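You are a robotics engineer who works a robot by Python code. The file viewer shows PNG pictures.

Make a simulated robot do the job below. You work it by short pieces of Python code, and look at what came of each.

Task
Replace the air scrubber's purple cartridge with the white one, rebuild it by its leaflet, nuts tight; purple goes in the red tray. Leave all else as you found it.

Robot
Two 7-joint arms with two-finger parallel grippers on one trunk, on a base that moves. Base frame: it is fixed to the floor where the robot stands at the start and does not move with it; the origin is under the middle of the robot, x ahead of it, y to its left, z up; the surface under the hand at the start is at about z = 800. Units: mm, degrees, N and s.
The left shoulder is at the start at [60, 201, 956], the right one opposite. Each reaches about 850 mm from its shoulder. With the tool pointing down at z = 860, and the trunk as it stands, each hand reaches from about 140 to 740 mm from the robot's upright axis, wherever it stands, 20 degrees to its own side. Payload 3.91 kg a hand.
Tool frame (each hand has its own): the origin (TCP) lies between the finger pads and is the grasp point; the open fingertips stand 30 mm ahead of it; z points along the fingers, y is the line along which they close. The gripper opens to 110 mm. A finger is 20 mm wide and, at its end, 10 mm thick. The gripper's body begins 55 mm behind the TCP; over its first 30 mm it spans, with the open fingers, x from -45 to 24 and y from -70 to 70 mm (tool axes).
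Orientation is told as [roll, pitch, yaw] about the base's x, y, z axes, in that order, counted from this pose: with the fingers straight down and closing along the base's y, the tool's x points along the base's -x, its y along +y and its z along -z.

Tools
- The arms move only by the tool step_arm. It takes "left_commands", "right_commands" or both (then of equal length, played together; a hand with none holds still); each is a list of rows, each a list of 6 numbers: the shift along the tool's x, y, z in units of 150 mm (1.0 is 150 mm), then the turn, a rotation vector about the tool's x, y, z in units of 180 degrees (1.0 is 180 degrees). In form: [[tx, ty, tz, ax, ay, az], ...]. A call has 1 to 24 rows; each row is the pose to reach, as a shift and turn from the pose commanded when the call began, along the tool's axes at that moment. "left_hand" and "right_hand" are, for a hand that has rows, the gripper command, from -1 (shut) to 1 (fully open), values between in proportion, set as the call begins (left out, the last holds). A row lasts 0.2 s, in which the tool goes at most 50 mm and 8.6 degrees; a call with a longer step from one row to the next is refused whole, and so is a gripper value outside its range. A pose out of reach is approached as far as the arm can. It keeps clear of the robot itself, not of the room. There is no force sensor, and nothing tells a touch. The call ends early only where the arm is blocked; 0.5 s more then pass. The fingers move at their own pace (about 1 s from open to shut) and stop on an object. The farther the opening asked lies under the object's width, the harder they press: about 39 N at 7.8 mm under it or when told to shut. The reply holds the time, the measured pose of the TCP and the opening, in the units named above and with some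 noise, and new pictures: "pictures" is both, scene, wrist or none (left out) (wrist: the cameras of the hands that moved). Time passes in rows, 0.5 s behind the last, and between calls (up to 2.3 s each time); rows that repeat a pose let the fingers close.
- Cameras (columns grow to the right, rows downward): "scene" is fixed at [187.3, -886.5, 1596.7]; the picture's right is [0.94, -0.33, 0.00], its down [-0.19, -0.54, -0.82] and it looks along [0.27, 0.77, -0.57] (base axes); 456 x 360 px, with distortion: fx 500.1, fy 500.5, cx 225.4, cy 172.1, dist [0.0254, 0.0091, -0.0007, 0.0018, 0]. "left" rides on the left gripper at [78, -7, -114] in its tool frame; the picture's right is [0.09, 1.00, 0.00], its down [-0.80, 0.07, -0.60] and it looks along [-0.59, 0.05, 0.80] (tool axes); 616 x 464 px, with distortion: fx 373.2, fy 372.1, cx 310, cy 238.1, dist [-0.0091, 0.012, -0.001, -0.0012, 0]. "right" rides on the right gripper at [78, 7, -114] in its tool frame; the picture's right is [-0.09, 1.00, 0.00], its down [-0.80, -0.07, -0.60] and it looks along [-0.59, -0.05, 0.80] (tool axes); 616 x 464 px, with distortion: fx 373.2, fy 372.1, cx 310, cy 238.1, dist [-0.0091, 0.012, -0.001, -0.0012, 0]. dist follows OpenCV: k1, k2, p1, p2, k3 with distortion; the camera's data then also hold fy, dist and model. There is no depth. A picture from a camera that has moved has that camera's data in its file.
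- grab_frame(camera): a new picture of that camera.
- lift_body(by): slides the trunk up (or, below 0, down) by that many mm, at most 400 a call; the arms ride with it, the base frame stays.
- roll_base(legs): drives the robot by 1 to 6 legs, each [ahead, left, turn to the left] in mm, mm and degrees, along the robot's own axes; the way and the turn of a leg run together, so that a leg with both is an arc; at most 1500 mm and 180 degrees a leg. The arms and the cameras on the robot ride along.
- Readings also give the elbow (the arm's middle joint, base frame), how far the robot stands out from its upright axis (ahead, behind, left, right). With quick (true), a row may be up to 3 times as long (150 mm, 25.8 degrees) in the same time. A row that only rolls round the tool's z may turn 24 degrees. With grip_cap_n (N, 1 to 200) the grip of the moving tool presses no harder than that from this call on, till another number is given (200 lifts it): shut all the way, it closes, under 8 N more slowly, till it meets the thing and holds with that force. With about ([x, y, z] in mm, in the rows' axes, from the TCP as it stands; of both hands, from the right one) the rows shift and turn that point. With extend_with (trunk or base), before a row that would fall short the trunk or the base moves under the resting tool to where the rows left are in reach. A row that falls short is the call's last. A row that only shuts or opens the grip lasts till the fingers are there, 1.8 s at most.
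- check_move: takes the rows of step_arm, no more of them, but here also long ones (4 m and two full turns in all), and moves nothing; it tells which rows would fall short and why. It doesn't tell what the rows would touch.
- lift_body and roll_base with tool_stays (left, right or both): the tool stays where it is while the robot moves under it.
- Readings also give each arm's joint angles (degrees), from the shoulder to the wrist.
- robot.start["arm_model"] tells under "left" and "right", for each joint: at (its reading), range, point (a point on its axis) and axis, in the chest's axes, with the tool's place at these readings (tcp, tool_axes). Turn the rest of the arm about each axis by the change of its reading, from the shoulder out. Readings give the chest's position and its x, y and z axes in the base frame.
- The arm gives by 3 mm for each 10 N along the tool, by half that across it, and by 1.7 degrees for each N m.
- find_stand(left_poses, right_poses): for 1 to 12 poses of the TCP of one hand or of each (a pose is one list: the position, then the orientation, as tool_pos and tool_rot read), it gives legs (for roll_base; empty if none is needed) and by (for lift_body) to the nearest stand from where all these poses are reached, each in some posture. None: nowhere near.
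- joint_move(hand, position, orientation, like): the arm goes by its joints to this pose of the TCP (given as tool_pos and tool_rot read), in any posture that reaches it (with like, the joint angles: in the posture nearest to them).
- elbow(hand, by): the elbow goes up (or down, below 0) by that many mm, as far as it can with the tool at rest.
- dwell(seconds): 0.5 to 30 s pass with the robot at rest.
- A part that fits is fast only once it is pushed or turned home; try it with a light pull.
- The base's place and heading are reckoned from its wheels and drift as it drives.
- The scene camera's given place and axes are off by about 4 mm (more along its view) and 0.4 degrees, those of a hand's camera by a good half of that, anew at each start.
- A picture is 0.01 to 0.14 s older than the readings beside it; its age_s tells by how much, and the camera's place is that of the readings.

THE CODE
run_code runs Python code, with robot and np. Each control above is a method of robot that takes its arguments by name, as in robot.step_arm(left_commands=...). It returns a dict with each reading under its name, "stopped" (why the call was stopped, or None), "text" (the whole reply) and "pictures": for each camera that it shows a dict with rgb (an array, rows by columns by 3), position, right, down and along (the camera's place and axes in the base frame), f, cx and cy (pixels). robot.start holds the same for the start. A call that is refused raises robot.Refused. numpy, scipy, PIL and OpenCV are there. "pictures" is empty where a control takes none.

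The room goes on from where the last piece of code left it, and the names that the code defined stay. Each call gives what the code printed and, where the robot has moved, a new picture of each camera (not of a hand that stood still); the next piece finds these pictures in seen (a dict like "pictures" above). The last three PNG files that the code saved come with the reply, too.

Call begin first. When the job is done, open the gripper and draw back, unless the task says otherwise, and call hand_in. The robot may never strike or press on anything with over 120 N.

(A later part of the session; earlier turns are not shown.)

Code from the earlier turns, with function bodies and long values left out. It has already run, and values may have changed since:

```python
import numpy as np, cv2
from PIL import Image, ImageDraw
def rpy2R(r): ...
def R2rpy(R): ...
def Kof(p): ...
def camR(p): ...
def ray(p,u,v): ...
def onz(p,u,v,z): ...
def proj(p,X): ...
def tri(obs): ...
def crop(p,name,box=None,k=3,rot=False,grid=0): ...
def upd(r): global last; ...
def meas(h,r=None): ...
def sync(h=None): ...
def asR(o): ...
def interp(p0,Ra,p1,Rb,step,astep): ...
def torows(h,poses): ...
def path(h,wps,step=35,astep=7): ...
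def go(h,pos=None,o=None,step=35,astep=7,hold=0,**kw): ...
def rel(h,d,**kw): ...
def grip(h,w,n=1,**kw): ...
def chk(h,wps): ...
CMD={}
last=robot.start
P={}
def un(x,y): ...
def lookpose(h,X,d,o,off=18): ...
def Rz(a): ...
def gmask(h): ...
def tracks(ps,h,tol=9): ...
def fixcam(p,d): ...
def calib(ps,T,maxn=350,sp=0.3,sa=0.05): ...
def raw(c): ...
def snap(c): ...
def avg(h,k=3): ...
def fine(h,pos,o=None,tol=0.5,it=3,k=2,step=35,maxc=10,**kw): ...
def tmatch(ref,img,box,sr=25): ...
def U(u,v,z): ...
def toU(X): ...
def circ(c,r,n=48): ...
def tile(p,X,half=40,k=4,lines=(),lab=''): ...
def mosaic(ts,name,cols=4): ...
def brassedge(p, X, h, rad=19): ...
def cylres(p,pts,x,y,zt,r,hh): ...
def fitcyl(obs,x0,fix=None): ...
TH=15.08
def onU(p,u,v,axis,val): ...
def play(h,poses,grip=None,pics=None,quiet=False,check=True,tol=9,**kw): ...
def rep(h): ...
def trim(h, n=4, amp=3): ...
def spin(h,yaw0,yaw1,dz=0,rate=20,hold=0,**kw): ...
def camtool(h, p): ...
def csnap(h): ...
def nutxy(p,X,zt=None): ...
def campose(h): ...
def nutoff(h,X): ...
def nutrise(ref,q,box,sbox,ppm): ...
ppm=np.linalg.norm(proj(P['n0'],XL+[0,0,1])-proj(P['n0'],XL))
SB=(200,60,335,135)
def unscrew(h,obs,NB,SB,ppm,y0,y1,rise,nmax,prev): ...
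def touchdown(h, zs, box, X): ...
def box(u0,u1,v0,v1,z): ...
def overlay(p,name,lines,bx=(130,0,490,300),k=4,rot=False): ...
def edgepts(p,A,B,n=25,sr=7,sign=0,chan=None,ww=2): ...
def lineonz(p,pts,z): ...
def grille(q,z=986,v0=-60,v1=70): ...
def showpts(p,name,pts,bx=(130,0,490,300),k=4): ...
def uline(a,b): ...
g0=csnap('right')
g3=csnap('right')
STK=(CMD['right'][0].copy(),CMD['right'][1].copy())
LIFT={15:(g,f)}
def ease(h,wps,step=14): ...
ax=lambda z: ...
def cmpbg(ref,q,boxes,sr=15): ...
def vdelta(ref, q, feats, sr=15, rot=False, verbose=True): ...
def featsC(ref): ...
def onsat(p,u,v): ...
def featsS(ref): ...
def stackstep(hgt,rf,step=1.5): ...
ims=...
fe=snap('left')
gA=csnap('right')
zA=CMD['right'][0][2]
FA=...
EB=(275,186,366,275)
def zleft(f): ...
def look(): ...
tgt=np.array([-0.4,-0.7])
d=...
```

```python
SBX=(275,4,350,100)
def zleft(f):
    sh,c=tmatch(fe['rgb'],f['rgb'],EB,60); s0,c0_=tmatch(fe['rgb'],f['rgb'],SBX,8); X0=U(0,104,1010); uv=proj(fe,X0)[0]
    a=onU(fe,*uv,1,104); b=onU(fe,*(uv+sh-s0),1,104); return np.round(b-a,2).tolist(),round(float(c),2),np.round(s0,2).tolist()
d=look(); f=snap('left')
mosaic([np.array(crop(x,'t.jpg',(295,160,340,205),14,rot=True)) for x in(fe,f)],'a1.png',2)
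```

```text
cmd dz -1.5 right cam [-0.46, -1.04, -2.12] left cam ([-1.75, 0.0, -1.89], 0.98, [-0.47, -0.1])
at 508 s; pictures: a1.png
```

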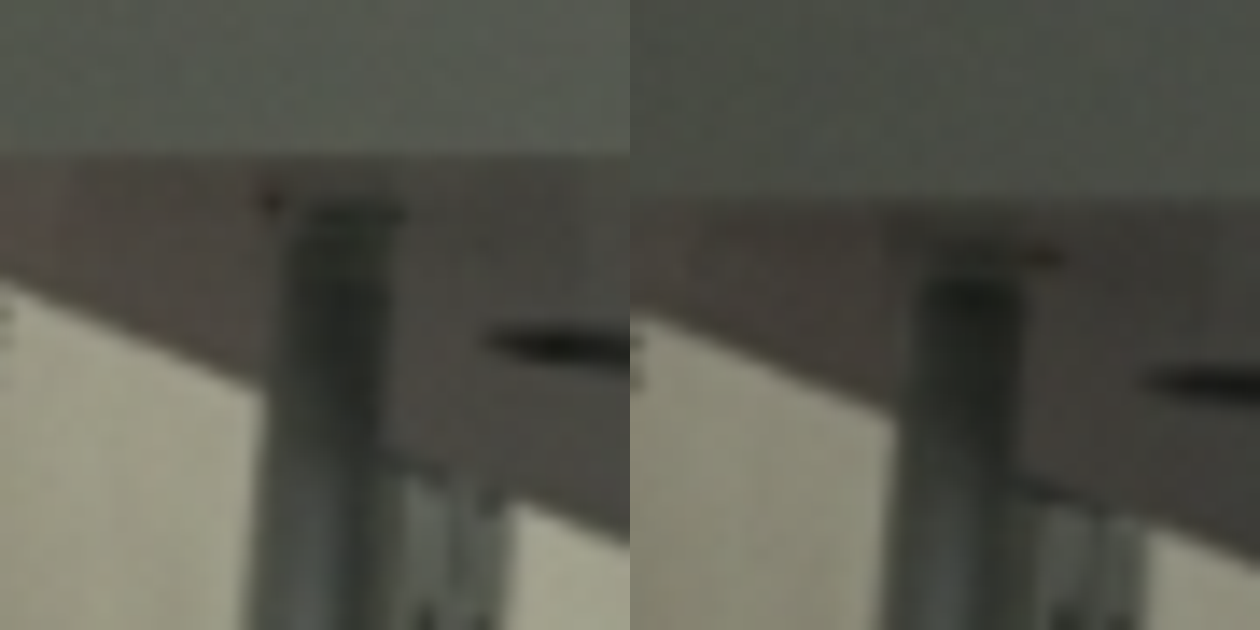

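```python
def look():
    g=csnap('right'); d=toU(U(0,0,0)+vdelta(gA,g,FA,sr=15,verbose=False)); z=zleft(snap('left')); print('cmd dz %.1f'%(CMD['right'][0][2]-zA),'right cam',np.round(d,2).tolist(),'left cam',z); return d,np.array(z[0])
for i in range(4):
    rel('right',U(0.5,0.1,0)-U(0,0,0),hold=2,quiet=True); d,z=look()
    if z[0]>-1.0: break
if -1.1<z[0]<0.2:
    for k in range(3):
        rel('right',[0,0,-2],step=1,hold=2,quiet=True); d,z=look()
        if z[2]-(CMD['right'][0][2]-zA)>2: break
```

```text
cmd dz -1.5 right cam [-0.15, -0.87, -2.36] left cam ([-0.73, 0.0, -2.19], 0.96, [-0.51, -0.07])
cmd dz -3.5 right cam [-0.14, 0.46, -3.63] left cam ([-0.09, 0.0, -3.46], 0.94, [-0.5, -0.04])
cmd dz -5.5 right cam [-0.51, 0.37, -3.2] left cam ([0.01, 0.0, -3.38], 0.94, [-0.74, 0.7])
at 511 s; pictures: scene
```

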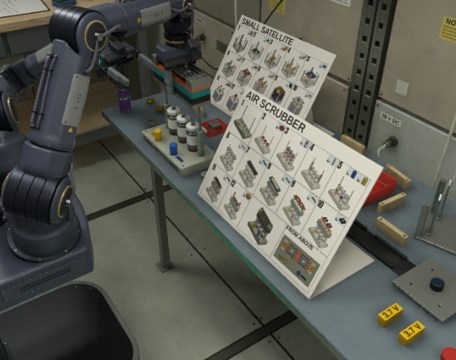

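```python
for i in range(4):
    rel('right',U(-0.1,-0.45,0)-U(0,0,0),hold=2,quiet=True); d,z=look()
    if z[2]<-4.6: break
```

```text
cmd dz -5.5 right cam [1.6, 1.03, -4.59] left cam ([-0.26, 0.0, -3.19], 0.95, [-0.98, 0.67])
cmd dz -5.5 right cam [0.38, 0.92, -3.92] left cam ([-0.15, 0.0, -3.31], 0.94, [-0.86, 0.61])
cmd dz -5.5 right cam [-0.62, -0.85, -7.23] left cam ([-1.49, 0.0, -7.29], 0.93, [-1.0, 0.39])
at 513 s; pictures: scene, right
```

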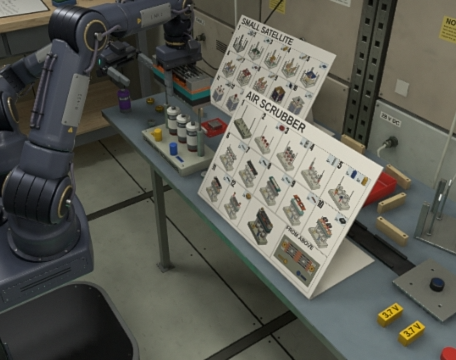

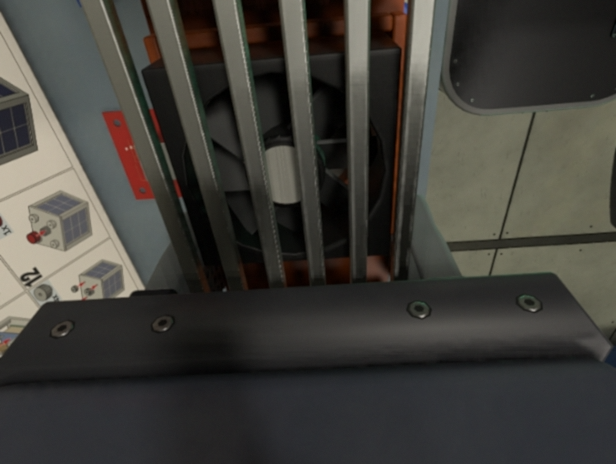

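```python
def tealpose(f,zg,ug=0):
    # zg: guess of the lift; returns apparent u offset and lift, from the teal layer's end face
    ch=(-1,0.6,0.4)
    a=edgepts(f,U(-18,104,954.5+zg),U(18,104,954.5+zg),n=9,sr=12,chan=ch); z=np.median([onU(f,*p_,1,104)[2] for p_ in a])-954.5
    b=edgepts(f,U(28,104,941+z),U(28,104,950+z),n=5,sr=6,chan=ch,ww=1); u=np.median([onU(f,*p_,1,104)[0] for p_ in b])-28
    return u,z
uA,zA_=tealpose(fe,81); print(uA,zA_)
def where(zg):
    f=snap('left'); f=dict(fe,rgb=f['rgb']); u,z=tealpose(f,zg); sl=tmatch(g3['rgb'],raw('right')['rgb'],(200,10,380,250),15)[0]
    print('cmd %.1f'%(CMD['right'][0][2]-STK[0][2]),'lift %.1f'%z,'lag %.1f'%(z-zA_-(CMD['right'][0][2]-zA)),'u_app %.2f'%(u-uA),'slip',np.round(sl,1),'read',toU(meas('right')[0])); return u-uA,z,z-zA_-(CMD['right'][0][2]-zA),sl
u,z,lag,sl=where(74)
rel('right',U(0.3,0.3,0)-U(0,0,0),quiet=True)
def descend(to,z):
    while CMD['right'][0][2]-STK[0][2]>to+0.01:
        rel('right',[0,0,-min(2.5,CMD['right'][0][2]-STK[0][2]-to)],step=1.3,hold=1,quiet=True); u,z,lag,sl=where(z-1.5)
        if lag>1.6 or np.abs(sl).max()>1.5: return z,False
    return z,True
z,ok=descend(12,z); print(ok)
```

```text
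-1.1248206588987415 80.21496440896294
cmd 74.5 lift 73.0 lag -1.7 u_app -2.34 slip [-0.4  0.1] read [  -0.1    0.9 1013.5]
cmd 72.0 lift 72.0 lag -0.2 u_app -0.69 slip [-0.4  0.1] read [   0.9    1.4 1012.1]
cmd 69.5 lift 68.8 lag -0.9 u_app -1.47 slip [-0.4  0.1] read [  -0.6    0.1 1010. ]
cmd 67.0 lift 66.9 lag -0.3 u_app -2.23 slip [-0.4  0.1] read [  -1.2    0.5 1007.1]
cmd 64.5 lift 64.5 lag -0.3 u_app -2.45 slip [-0.5  0.1] read [  -0.3    0.2 1004.4]
cmd 62.0 lift 60.7 lag -1.5 u_app -1.75 slip [-0.4  0.1] read [  -1.3   -0.1 1001.6]
cmd 59.5 lift 59.0 lag -0.7 u_app -1.50 slip [-0.5  0.1] read [ -0.9   0.8 998.3]
cmd 57.0 lift 57.7 lag 0.5 u_app -1.60 slip [-0.5  0.1] read [ -1.    1.4 997.5]
cmd 54.5 lift 56.0 lag 1.3 u_app -1.60 slip [-0.5  0.1] read [ -0.4   0.4 996.6]
cmd 52.0 lift 53.4 lag 1.2 u_app -1.57 slip [-0.5  0.1] read [ -0.1   0.2 993.7]
cmd 49.5 lift 50.2 lag 0.4 u_app -1.03 slip [-0.4  0. ] read [  0.    0.8 990. ]
cmd 47.0 lift 46.8 lag -0.4 u_app -1.99 slip [-0.4  0. ] read [ -1.1   0.7 987. ]
cmd 44.5 lift 44.7 lag -0.0 u_app -0.94 slip [-0.4  0. ] read [  0.2   1.3 984.3]
cmd 42.0 lift 42.1 lag -0.2 u_app -2.06 slip [-0.5  0. ] read [ -0.5  -0.5 981.1]
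cmd 39.5 lift 40.4 lag 0.7 u_app -1.16 slip [-0.4 -0. ] read [ -0.1  -0.3 980.5]
cmd 37.0 lift 37.3 lag 0.1 u_app -2.05 slip [-0.4 -0. ] read [  0.1  -0.7 978. ]
cmd 34.5 lift 34.0 lag -0.7 u_app -1.96 slip [-0.4 -0.1] read [ -0.1  -0.4 973.9]
cmd 32.0 lift 31.3 lag -0.9 u_app -2.32 slip [-0.4 -0.1] read [  0.2  -1.  970.7]
cmd 29.5 lift 29.7 lag -0.1 u_app -1.94 slip [-0.4 -0. ] read [  0.6  -0.7 968.7]
cmd 27.0 lift 26.4 lag -0.8 u_app -1.78 slip [-0.4 -0.1] read [ -0.5   0.8 965.9]
cmd 24.5 lift 24.5 lag -0.2 u_app -2.07 slip [-0.4 -0.1] read [ -0.5   0.4 964.7]
cmd 22.0 lift 21.7 lag -0.5 u_app -1.68 slip [-0.4 -0. ] read [ -0.9  -0.4 961.8]
cmd 19.5 lift 19.1 lag -0.6 u_app -1.77 slip [-0.4 -0. ] read [ -0.1   0.9 957.6]
cmd 17.0 lift 17.3 lag 0.1 u_app -1.77 slip [-0.4  0. ] read [  0.   0. 957.]
cmd 14.5 lift 14.9 lag 0.2 u_app -2.01 slip [-0.6 -0.9] read [  0.   -1.4 953.4]
cmd 12.0 lift 12.3 lag 0.1 u_app -1.38 slip [-0.4  0. ] read [  1.6   0.4 952.2]
True
at 533 s; pictures: scene, right
```

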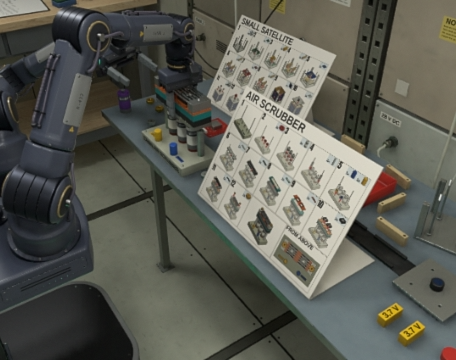

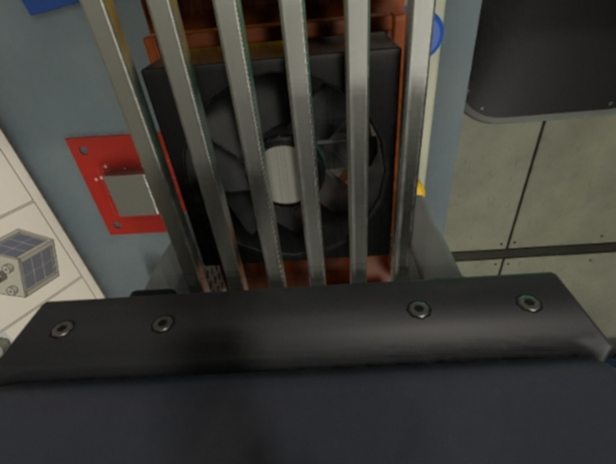

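```python
rel('right',U(0.5,0.4,0)-U(0,0,0),quiet=True)
z,ok=descend(1.0,z); print(ok)
if ok:
    z,ok=descend(-1.0,z); z,ok=descend(-2.5,z)
g=csnap('right'); print(cmpbg(g3,g,[(56,135,125,215),(5,215,55,290),(470,90,600,130)]))
f=snap('left'); crop(f,'a1.png',(190,0,420,230),5,rot=True);
```

```text
cmd 9.5 lift 9.0 lag -0.7 u_app -0.63 slip [-0.4  0. ] read [  1.8   1.2 948.5]
cmd 7.0 lift 6.7 lag -0.5 u_app -0.85 slip [-0.4  0. ] read [  0.2   1.2 946.3]
cmd 4.5 lift 4.2 lag -0.5 u_app -1.61 slip [-0.5  0. ] read [ -0.3   0.3 943.3]
cmd 2.0 lift 1.5 lag -0.7 u_app -1.64 slip [-0.6 -0.9] read [  0.2   1.9 941.3]
cmd 1.0 lift 0.9 lag -0.4 u_app -1.97 slip [-0.6 -0.9] read [ -0.5  -0.4 940.5]
True
cmd -1.0 lift 0.5 lag 1.3 u_app -1.41 slip [-0.6 -0.8] read [ -0.6   0.8 939.7]
cmd -2.5 lift 0.6 lag 2.9 u_app -1.62 slip [-0.6 -0.8] read [ -0.6   0.8 939.7]
[([-0.9, -0.2], 1.0), ([-0.8, -0.0], 1.0), ([-0.6, -0.6], 0.97)]
at 538 s; pictures: scene, right, a1.png
```

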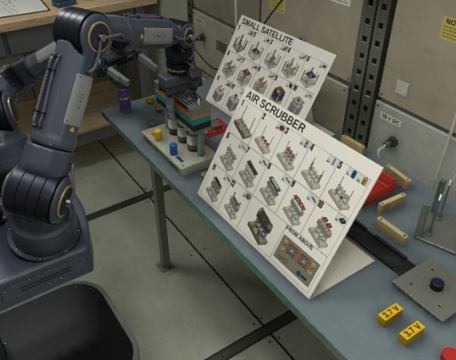

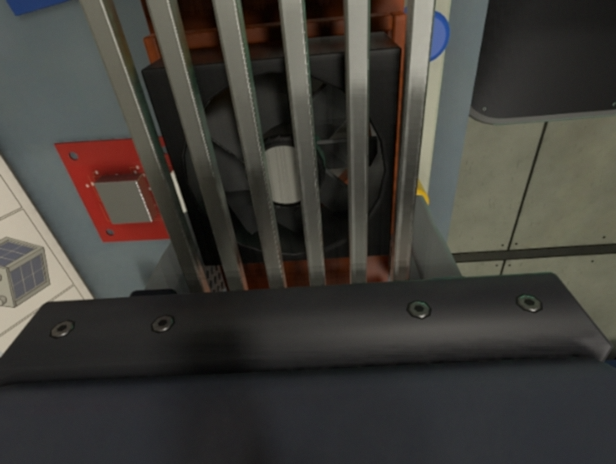

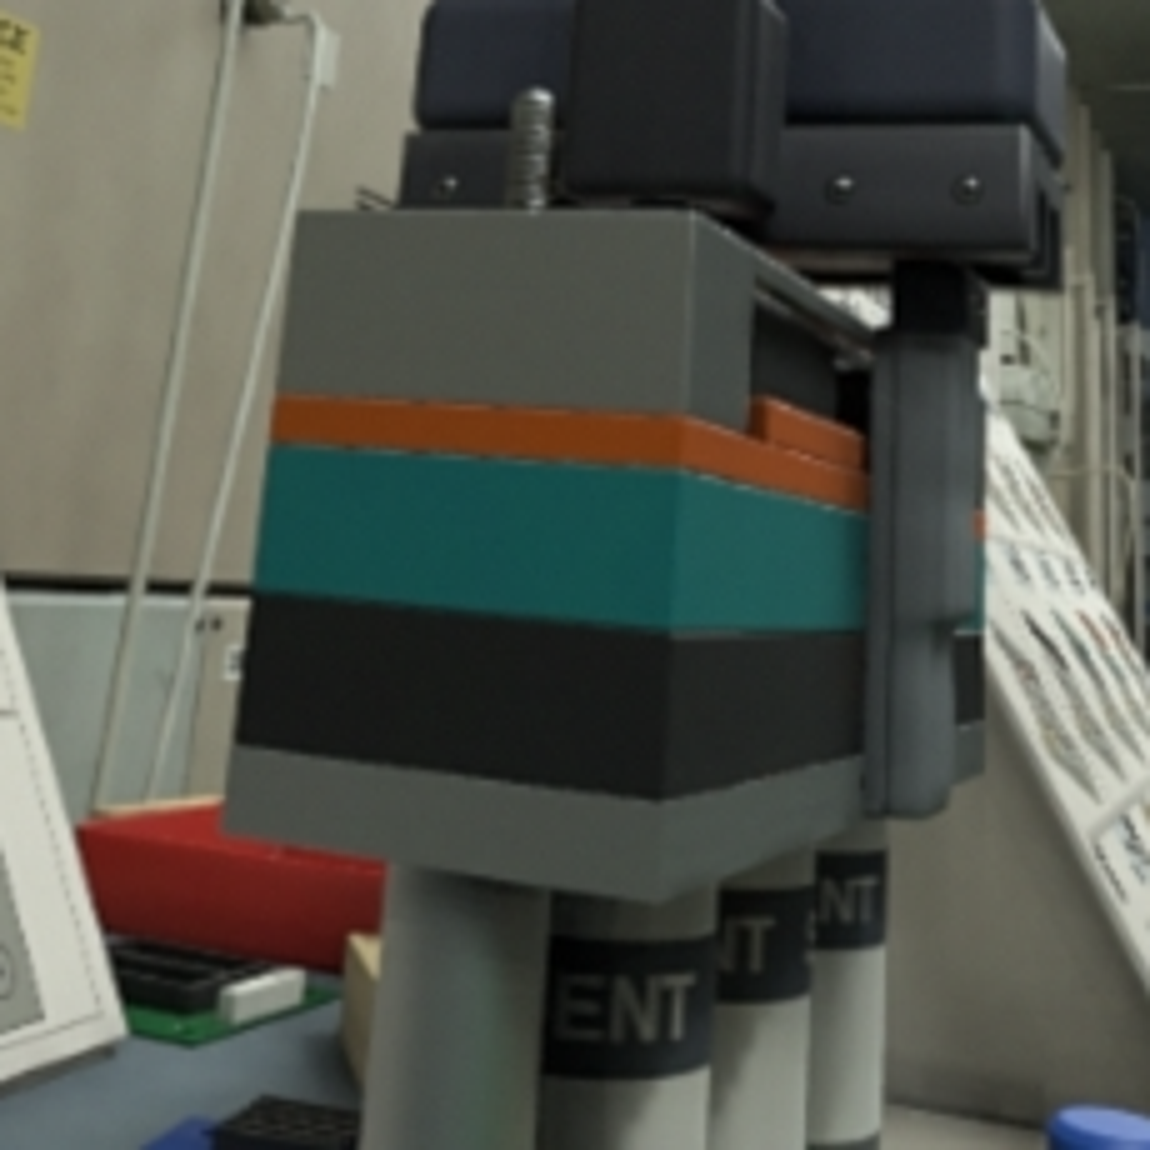

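```python
rel('right',[0,0,4],step=2,hold=1,quiet=True)
for i in range(3):
    rel('right',U(0.6,0.15,0)-U(0,0,0),hold=1,quiet=True); u,z,lag,sl=where(1); g=csnap('right'); c=cmpbg(g0,g,[(56,135,125,215),(470,90,600,130)]); print(c)
    if u>-0.9: break
rel('right',[0,0,-2.5],step=1.3,hold=1,quiet=True); u,z,lag,sl=where(1)
grip('right',74,n=2); u,z,lag,sl=where(1)
rel('right',[0,0,70],step=8,quiet=True); rel('right',[0,0,70],step=20)
f=snap('left'); print(tealpose(dict(fe,rgb=f['rgb']),0)); crop(f,'a1.png',(190,0,420,230),4,rot=True);
```

```text
cmd 1.5 lift 2.5 lag 0.7 u_app -1.13 slip [-0.5  0.1] read [ -0.2  -1.  942.7]
[([1.4, -2.0], 0.99), ([-0.4, -1.4], 0.97)]
cmd 1.5 lift 2.1 lag 0.4 u_app -0.26 slip [-0.4  0. ] read [  1.1   1.3 941.8]
[([2.3, -1.7], 0.99), ([0.4, -1.5], 0.97)]
cmd -1.0 lift 0.5 lag 1.2 u_app -0.11 slip [-0.5  0. ] read [  1.   -0.3 939. ]
right t=542 U [  1.4   1.1 938.7] rot [  0.    0.1 105.2] w 73.6 errU [ 0.3 -0.7 -0.8] aerr [-0.1 -0.   0.1]
cmd -1.0 lift 0.6 lag 1.4 u_app -0.32 slip [ 1.3 -0.4] read [  1.4   1.1 938.7]
right t=545 U [   0.9    1.6 1080.2] rot [  0.1   0.1 105.2] w 73.6 errU [-0.3 -0.1  0.7] aerr [-0.1  0.1  0.1]
(np.float64(-1.3694754673778107), np.float64(0.5249730505867092))
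at 545 s; pictures: scene, right, a1.png
```

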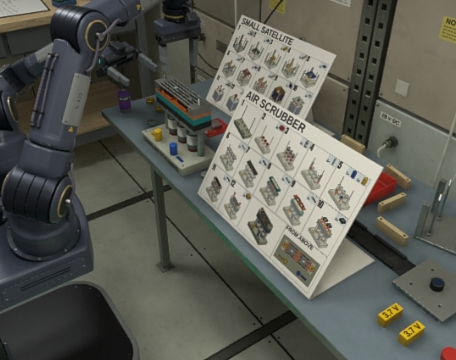

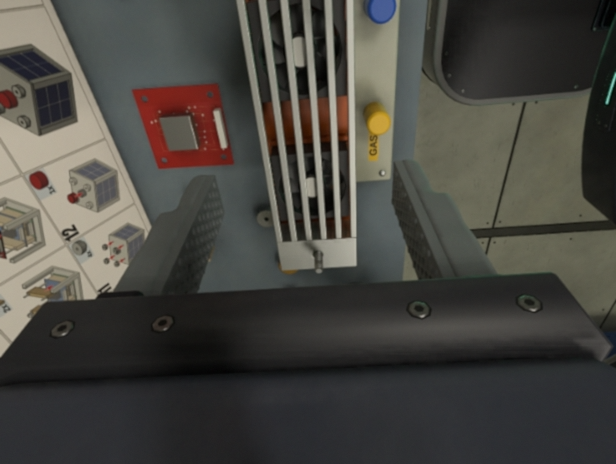

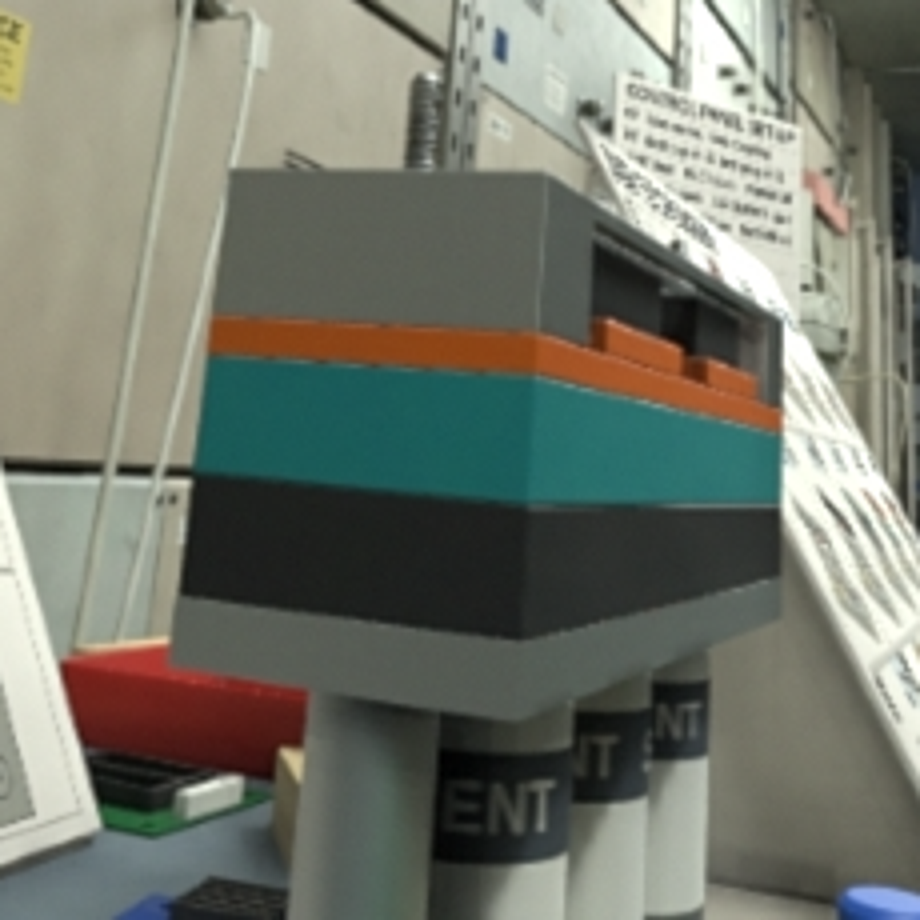

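```python
go('right',U(-150,-170,1100),[0,-20,TH+45]); grip('right',110,quiet=True)
print(toU(last['left_elbow']),last['left_joint angles'])
go('left',U(-130,260,1090),step=25); print(toU(last['left_elbow']),last['left_joint angles'])
```

```text
right t=547 U [-149.9 -170.5 1099.5] rot [  0.  -20.2  60. ] w 73.6 errU [ 0.1 -0.5 -0.5] aerr [ 0.2 -0.1 -0.1]
[-345.   517.4  895.8] [70.9, 80.8, 110.2, 105.4, -50.0, 59.5, -39.3]
left t=550 U [-129.2  257.5 1092.5] rot [ -0.2 -71.8 -54.7] w 109.6 errU [ 0.8 -2.5  2.5] aerr [0.1 0.2 0. ]
[-410.1  535.6  946.6] [81.7, 71.7, 129.7, 104.1, -35.3, 72.6, -33.4]
at 550 s; pictures: scene, right, left
```

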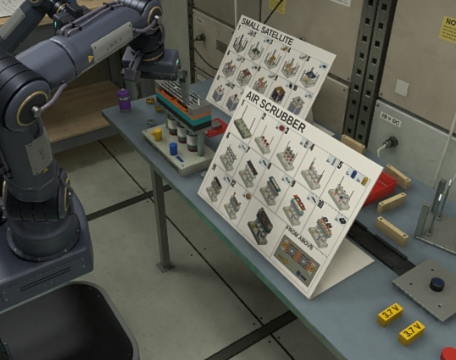

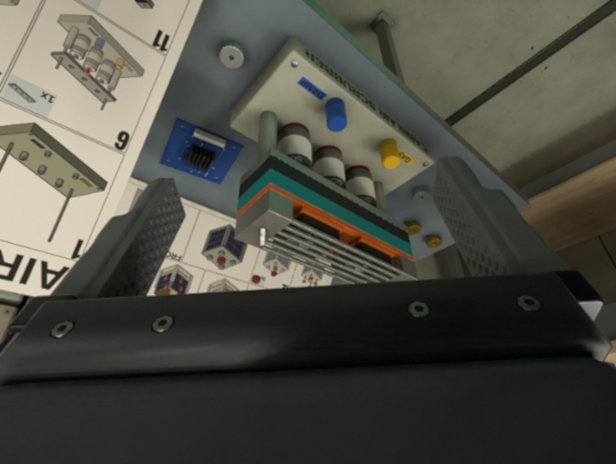

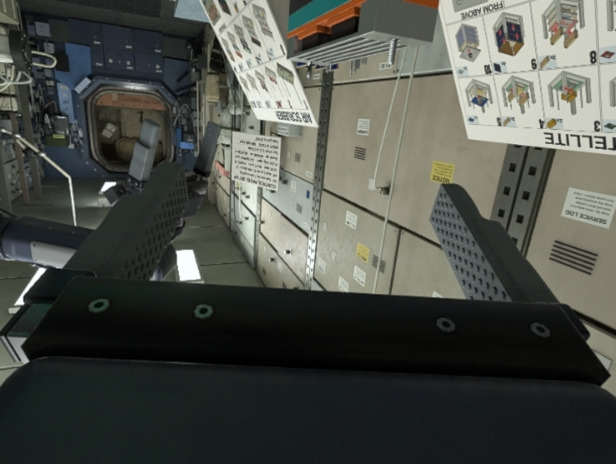

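```python
go('left',U(-140,300,1150),step=25,quiet=True)
r=upd(robot.joint_move(hand='left',position=U(-120,380,1160).tolist(),orientation=[0,0,TH],like=[-9,7,-16,63,-19,106,-12])); sync('left'); print(last['left_joint angles'])
go('right',U(-190,-40,1035),[0,-60,TH+30],quiet=True); go('right',U(-145,7,1032),hold=1); print(last['right_joint angles'])
grip('left',44,quiet=True)
go('left',U(45,245,1000),[0,0,TH],quiet=True)
go('left',U(45,245,892),hold=1); trim('left',n=6)
q=csnap('left'); Xn=U(46,245,815.3); x,e=nutxy(q,Xn); print(toU(x),e)
mosaic([tile(q,x,half=50,k=6,lines=[circ(x,14),circ(x-[0,0,10],14),[x]])],'a1.png',1)
```

```text
[-4.6, 7.1, -10.5, 63.2, -19.8, 106.6, -12.0]
right t=559 U [-142.4    6.2 1032.4] rot [  0.  -60.   45.1] w 110.1 errU [ 2.6 -0.8  0.4] aerr [-0.  0.  0.]
[-38.9, 0.6, 7.6, 132.5, -92.9, 22.4, 89.9]
left t=566 U [ 43.3 245.6 889.8] rot [ 0.   0.1 15.1] w 43.8 errU [-1.7  0.6 -2.2] aerr [-0.   0.1  0. ]
trim left [-2.3 -0.3  0.2] [-0.01, 0.05, 0.02]
[ 47.1 245.9 815.3] 0.9732034743851905
at 570 s; pictures: scene, right, left, a1.png
```

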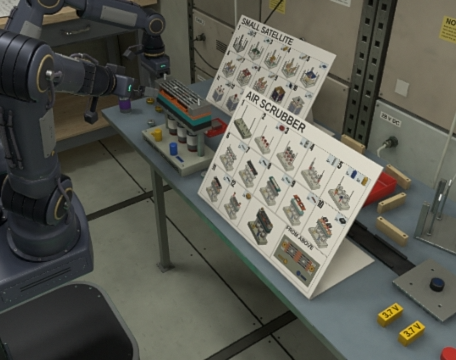

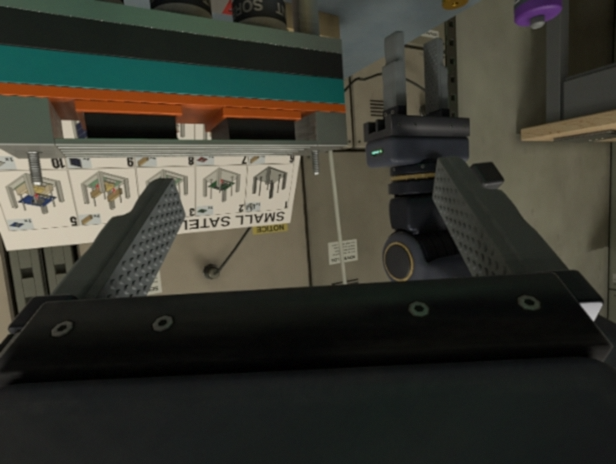

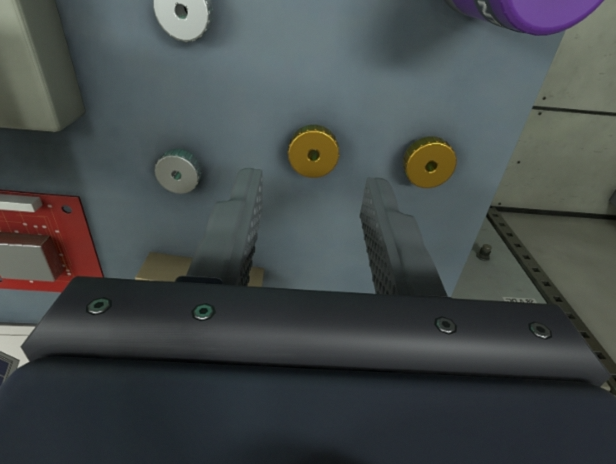

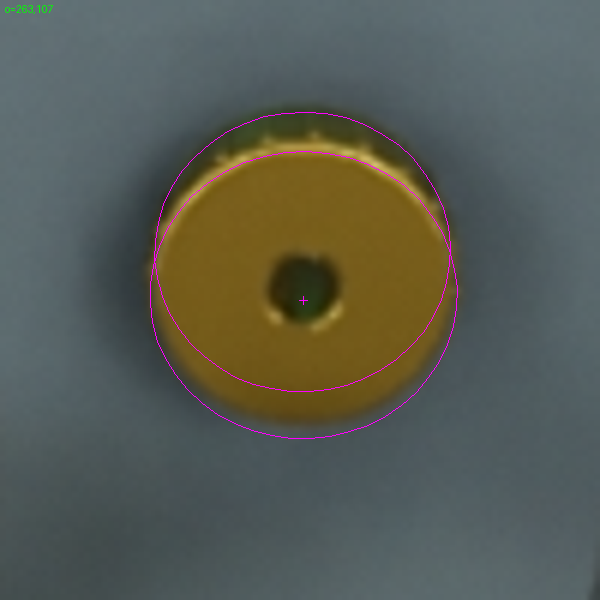

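```python
def holec(p,guess,r=13):
    k=6; x0,y0=int(guess[0])-r,int(guess[1])-r
    a=np.array(Image.fromarray(p['rgb']).crop((x0,y0,x0+2*r,y0+2*r)).resize((2*r*k,2*r*k),Image.BICUBIC)).astype(float)[...,0]
    th=(np.percentile(a,4)+np.median(a))/2; n_,lab,st,ce=cv2.connectedComponentsWithStats((a<th).astype(np.uint8))
    i=1+np.argmax(st[1:,4]); x,y,w,h_,_=st[i]; return np.array([x0+(x+w/2)/k-.5,y0+(y+h_/2)/k-.5]),(w/k,h_/k)
print(holec(P['nutheldL'],(312,209)),holec(P['nutheldR'],(312,209)),holec(q,(313,155)))
c_,R_=CMD['left']; print('axis at nut top',proj(q,c_+R_[:,2]*17.8))
def picknut(X):
    q=csnap('left'); uv,_=holec(q,proj(q,X)[0]); x=onz(q,*uv,815.3); print(toU(x))
    go('left',np.r_[x[:2],850],step=15,quiet=True); go('left',np.r_[x[:2],833.2],step=6,hold=2,quiet=True)
    for i in range(4):
        q=csnap('left'); uv,sz=holec(q,(312,209)); d=onz(q,*uv,815.3)-onz(q,312.5,209.3,815.3); print(uv,sz,toU(U(0,0,0)+d),toU(meas('left')[0]))
        if np.linalg.norm(d)<0.6 or np.linalg.norm(d)>5: break
        rel('left',d*0.7,hold=2,quiet=True)
    return q
q=picknut(x)
mosaic([np.array(crop(x_,'t.jpg',(260,160,365,250),6)) for x_ in(P['nutheldL'],q)],'a1.png',2)
```

```text
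(array([312.3, 209.8]), (np.float64(15.666666666666666), np.float64(12.833333333333334))) (array([312.5, 208.9]), (np.float64(15.666666666666666), np.float64(12.833333333333334))) (array([313.2, 154.8]), (np.float64(11.666666666666666), np.float64(11.166666666666666)))
axis at nut top [[312.8 210.2]]
[ 46.  245.8 815.3]
[310.9 210.1] (np.float64(15.166666666666666), np.float64(12.833333333333334)) [ 0.4 -0.6  0. ] [ 45.9 245.9 832.3]
[311.9 209.3] (np.float64(15.166666666666666), np.float64(13.0)) [ 0.  -0.2  0. ] [ 46.9 246.  833.1]
at 573 s; pictures: scene, left, a1.png
```

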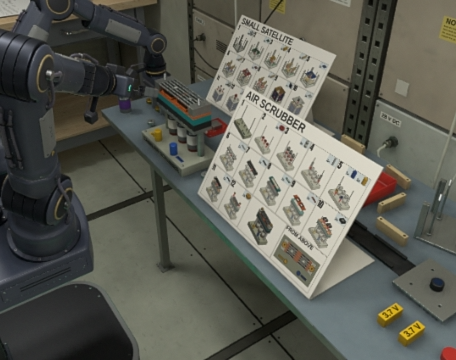

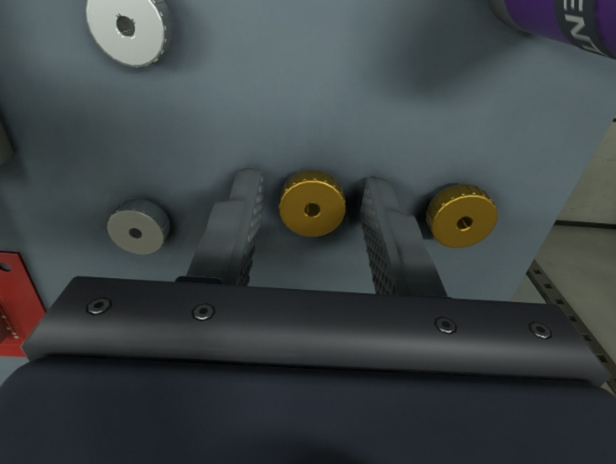

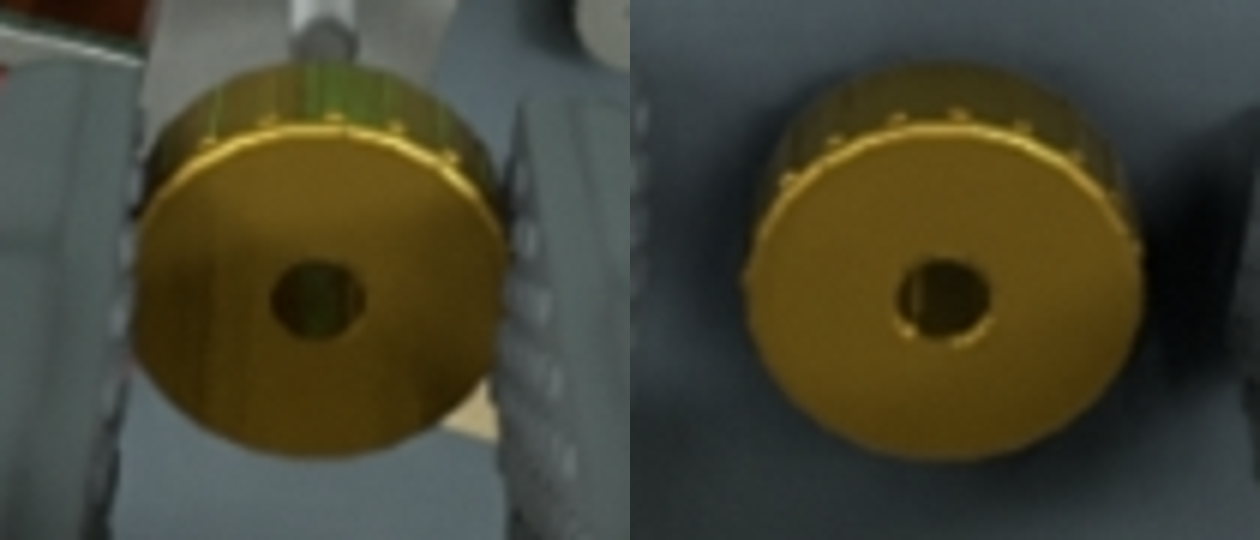

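```python
grip('left',0,n=1,grip_cap_n=12,quiet=True); grip('left',0,n=2,grip_cap_n=200)
rel('left',[0,0,25],step=8,quiet=True); go('left',U(45,245,1065),quiet=True)
go('left',U(0,91,1075),[0,0,TH+10],quiet=True); go('left',U(0,91,1060),step=8,hold=2)
h1=csnap('left'); o1=snap('right'); print(holec(h1,(312,209)))
a=np.array(crop(h1,'t.jpg',(275,120,350,245),8,grid=10)); b=np.array(crop(o1,'t.jpg',(280,125,355,250),8,grid=10)); mosaic([a,b],'a1.png',2)
```

```text
left t=575 U [ 47.4 244.4 834.6] rot [-0.2  0.4 15. ] w 25.9 errU [ 1.1 -1.   1.4] aerr [-0.3  0.3 -0.1]
left t=580 U [   0.4   90.7 1060. ] rot [-0.1  0.1 24.7] w 25.9 errU [ 0.4 -0.3  0. ] aerr [-0.1  0.  -0.4]
(array([311.2, 209.4]), (np.float64(13.166666666666666), np.float64(12.833333333333334)))
at 580 s; pictures: scene, left, a1.png
```

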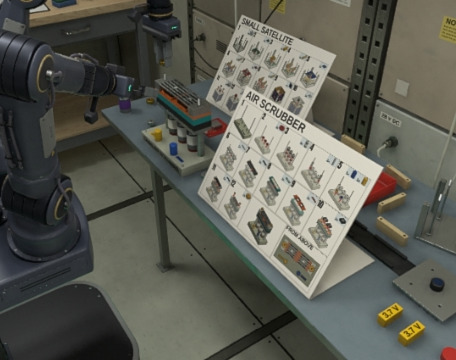

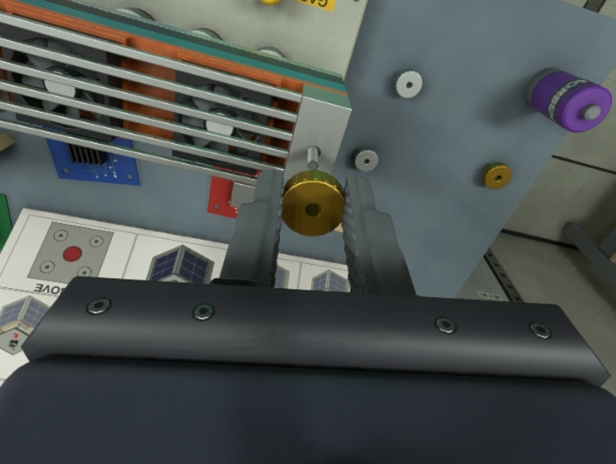

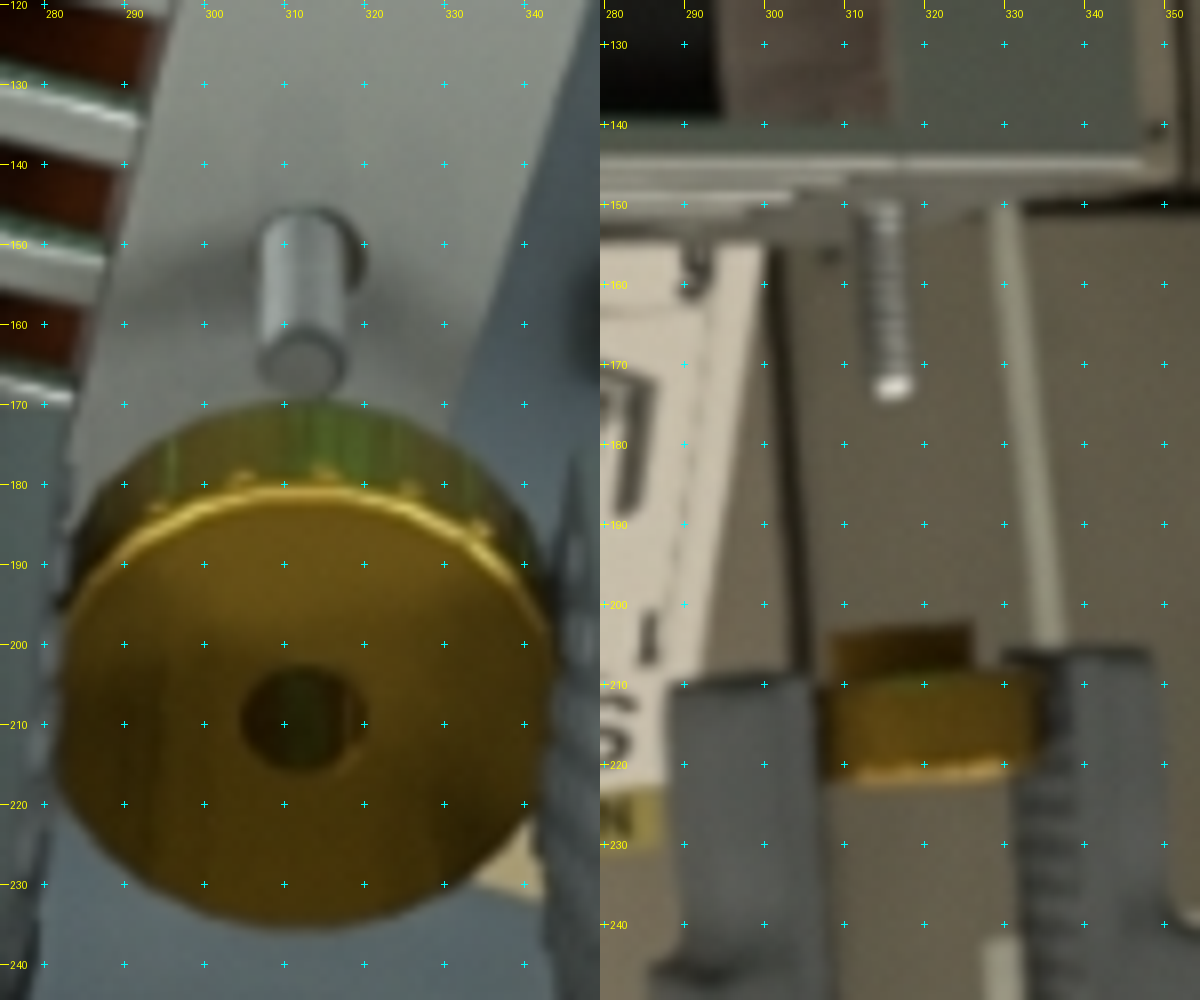

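```python
def onv(p,u,v,X):
    # point on the upright plane through X that faces the camera
    o,d=ray(p,u,v); n_=np.array(X)-o; n_[2]=0; return o+d*((X-o)@n_)/(d@n_)
def align_data(h,o,tip_h,hole_h,tip_o,col_o,X):
    t=onv(o,*tip_o,X); c=onv(o,*col_o,X); gap=c[2]-t[2]; print('observer: gap %.1f'%gap,'collar-tip',toU(U(0,0,0)+(c-t))[:2])
    zt=CMD['left'][0][2]-17.8; N=onz(h,*hole_h,zt); T=onz(h,*tip_h,zt-15.3-gap); print('hand: nut-tip',toU(U(0,0,0)+(N-T))[:2],'tip',toU(T))
    return N,T
N1,T1=align_data(h1,o1,(312.2,165.6),(312.4,209.3),(315.7,174.5),(317.2,202.8),U(0,91,1002))
def gfeats(h,zg,pix): return [((u-14,v-14,u+14,v+14),onz(h,u,v,zg)) for u,v in pix]
FG=gfeats(h1,T1[2]-18.5,[(303,90),(345,112),(292,133),(220,120),(265,85)])
def track(ref,q,feats):
    # like vdelta, but the reference is first warped to the expected view, by the plane of the features
    z=feats[0][1][2]; Q=np.array([onz(ref,*a,z) for a in[(200,60),(400,60),(400,170),(200,170)]])
    H=cv2.getPerspectiveTransform(proj(ref,Q).astype(np.float32),proj(q,Q).astype(np.float32)); w=dict(q,rgb=cv2.warpPerspective(ref['rgb'],H,(616,464),flags=cv2.INTER_CUBIC))
    F=[]
    for b,X_ in feats:
        c=np.round(proj(q,X_)[0]).astype(int)
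        if c[1]<153: F.append(((c[0]-14,c[1]-14,c[0]+14,c[1]+14),X_))
    return vdelta(w,q,F,sr=9,verbose=False)
inhand=(N1-CMD['left'][0])*[1,1,0]
go('left',np.r_[T1[:2]-inhand[:2],T1[2]+33.1+3],step=5,hold=2)
for i in range(4):
    q=csnap('left'); d=track(h1,q,FG); e=(CMD['left'][0]+d+inhand-T1); print('nut-tip',toU(U(0,0,0)+e)[:2],'gap %.1f'%(e[2]-33.1))
    e[2]=0
    if np.linalg.norm(e)<0.5: break
    rel('left',-0.7*e,hold=2,quiet=True)
o2=snap('right'); mosaic([np.array(crop(o2,'t.jpg',(290,140,345,200),14,grid=10))],'a1.png',1)
```

```text
observer: gap 22.9 collar-tip [ 0.2 -0.3]
hand: nut-tip [1.8 0.3] tip [  -2.2   90.5 1004. ]
left t=582 U [   0.3   90.3 1041. ] rot [-0.1  0.1 24.7] w 25.9 errU [ 2.1 -0.4  0.9] aerr [-0.1  0.  -0.4]
nut-tip [ 0.7 -0.7] gap 5.8
nut-tip [1.  0.4] gap 3.5
nut-tip [-0.4  0.3] gap 4.4
at 583 s; pictures: scene, left, a1.png
```

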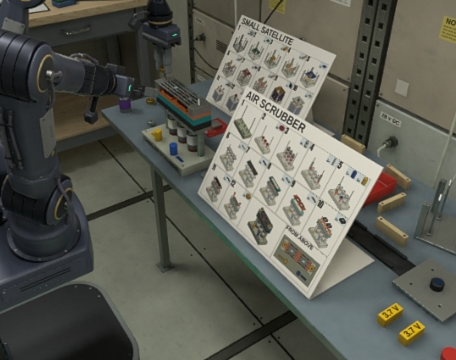

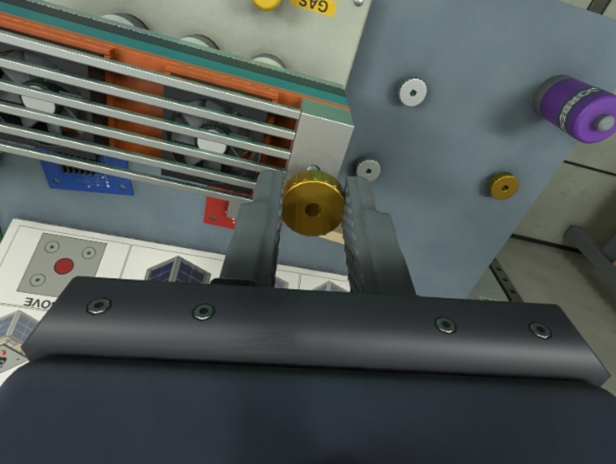

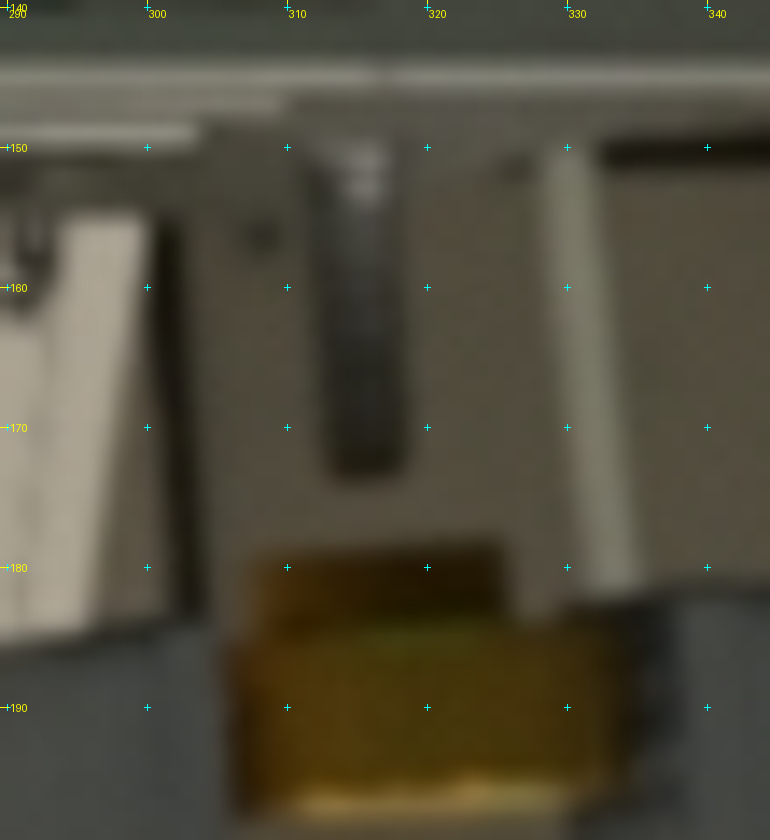

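```python
def nutz(ref,box,SBox):
    o=snap('right'); s1,c1=tmatch(ref['rgb'],o['rgb'],box,30); s0,_=tmatch(ref['rgb'],o['rgb'],SBox,8); return (s1-s0),c1,o
def lower_nut(oref,box,SBox,ppm,steps):
    z0=CMD['left'][0][2]
    for s_ in steps:
        rel('left',[0,0,-s_],step=1.5,hold=1,quiet=True); sh,c,o=nutz(oref,box,SBox); dz=sh[1]/ppm; lag=dz-(CMD['left'][0][2]-z0)
        print('cmd %.1f'%CMD['left'][0][2],'nut dz %.1f lag %.1f dx %.1f'%(dz,lag,(sh[0]-0.06*sh[1])/ppm),round(float(c),2))
        if lag>2.2: break
    return o
o3=lower_nut(o2,(292,184,345,215),SB,ppm,[2,1.5,1.5,1.5,1.5,2,2,2,2,1.5,1.5,1.5])
mosaic([np.array(crop(o3,'t.jpg',(290,140,345,200),12,rot=True)),np.array(crop(raw('left'),'t.jpg',(285,180,340,240),12))],'a1.png',2)
```

```text
cmd 1038.1 nut dz -3.1 lag -1.1 dx -0.8 0.96
cmd 1036.6 nut dz -4.0 lag -0.5 dx -0.5 0.98
cmd 1035.1 nut dz -5.6 lag -0.6 dx -0.5 0.97
cmd 1033.6 nut dz -7.6 lag -1.1 dx -0.7 0.96
cmd 1032.1 nut dz -9.8 lag -1.8 dx -0.3 0.96
cmd 1030.1 nut dz -12.1 lag -2.1 dx 0.4 0.96
cmd 1028.1 nut dz -13.5 lag -1.5 dx -0.4 0.95
cmd 1026.1 nut dz -15.4 lag -1.4 dx 0.0 0.96
cmd 1024.1 nut dz -18.1 lag -2.1 dx -0.5 0.88
cmd 1022.6 nut dz -18.6 lag -1.1 dx -0.6 0.9
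cmd 1021.1 nut dz -19.6 lag -0.6 dx -0.5 0.89
cmd 1019.6 nut dz -19.8 lag 0.7 dx -0.4 0.89
at 591 s; pictures: scene, left, a1.png
```

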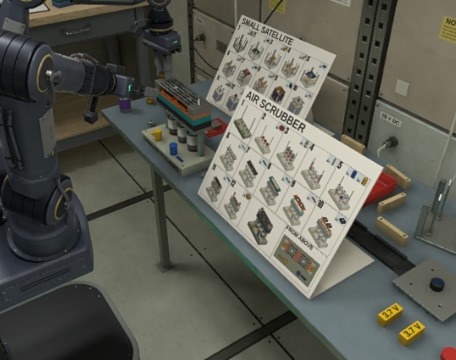

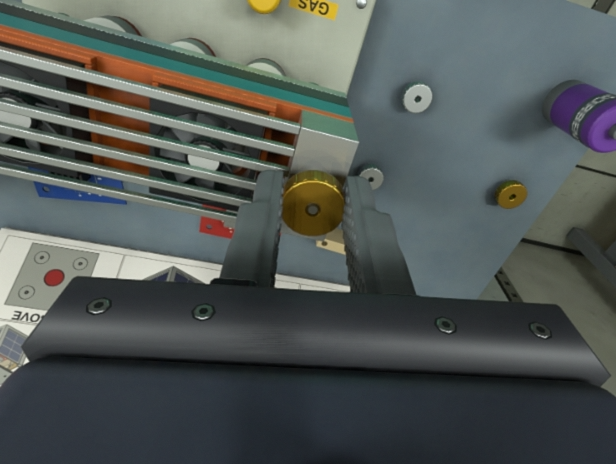

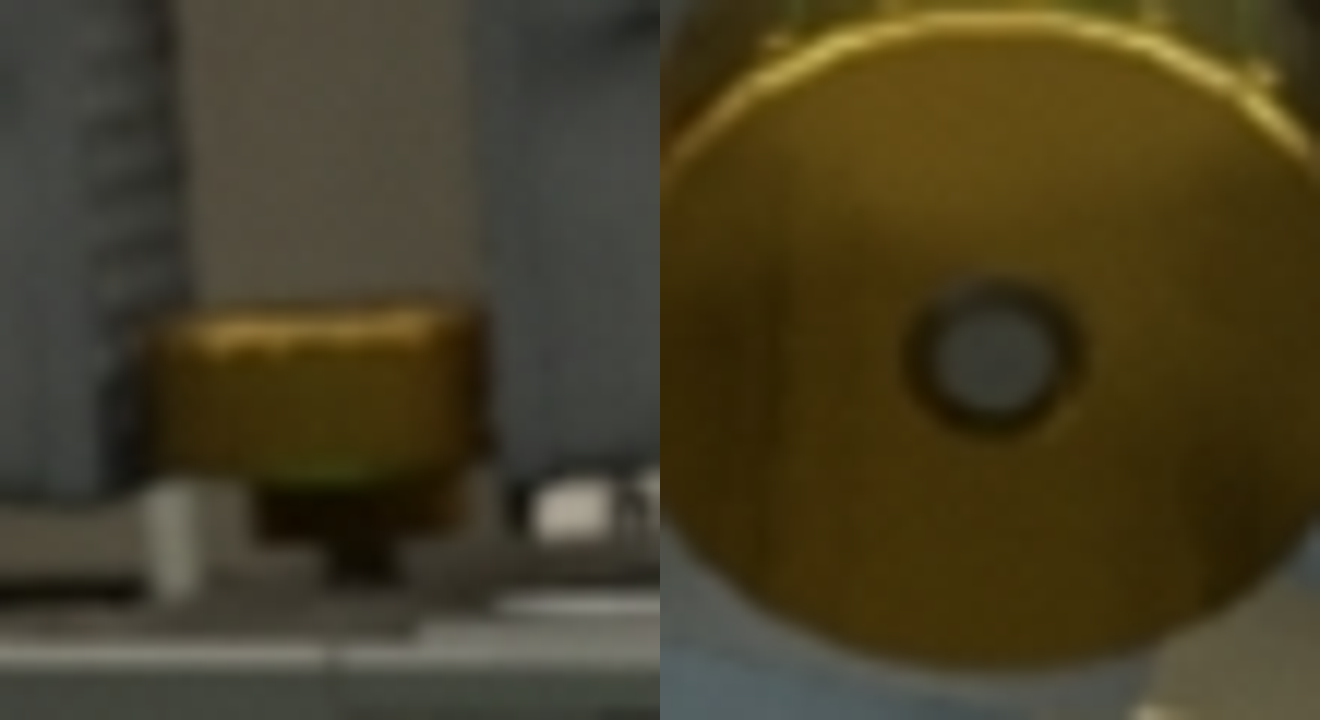

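```python
spin('left',10,-170,dz=-0.5,rate=10,hold=1)
grip('left',42,quiet=True); oN=snap('right')
print('vs tight at start',nutrise(P['n0'],oN,(300,156,330,167),SB,ppm))
def screw(y_hi,y_lo,obs_ref,NB,SBox,ppm,n,press=1.0):
    out=[]
    for i in range(n):
        spin('left',y_lo,y_hi,dz=press,rate=23,hold=1,quiet=True)
        grip('left',0,quiet=True); rel('left',[0,0,-press],quiet=True)
        spin('left',y_hi,y_lo,dz=-(y_hi-y_lo)/360,rate=14,hold=1)
        grip('left',42,quiet=True); o=snap('right'); out.append(o); print('height over tight',nutrise(obs_ref,o,NB,SBox,ppm))
    return out
so=screw(130,-170,P['n0'],(300,156,330,167),SB,ppm,2)
mosaic([np.array(crop(x,'t.jpg',(280,130,360,200),6,rot=True)) for x in [P['n0'],oN]+so],'a1.png',4)
```

```text
left t=596 U [   3.1   90.1 1021.6] rot [   0.2    0.6 -154.4] w 25.9 errU [ 6.2 -0.8  2.5] aerr [ 0.1 -0.6  0.5]
vs tight at start ([0.01, 4.23], 0.8)
left t=607 U [   2.3   90.3 1020.4] rot [   0.     0.4 -154.5] w 25.8 errU [ 5.3 -0.6  2.1] aerr [ 0.2 -0.4  0.4]
height over tight ([-0.04, 3.41], 0.82)
left t=618 U [  -0.    90.3 1017.7] rot [   0.2    0.5 -154.7] w 25.9 errU [ 3.  -0.6  0.2] aerr [ 0.  -0.5  0.2]
height over tight ([0.38, 2.33], 0.78)
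at 619 s; pictures: scene, left, a1.png
```

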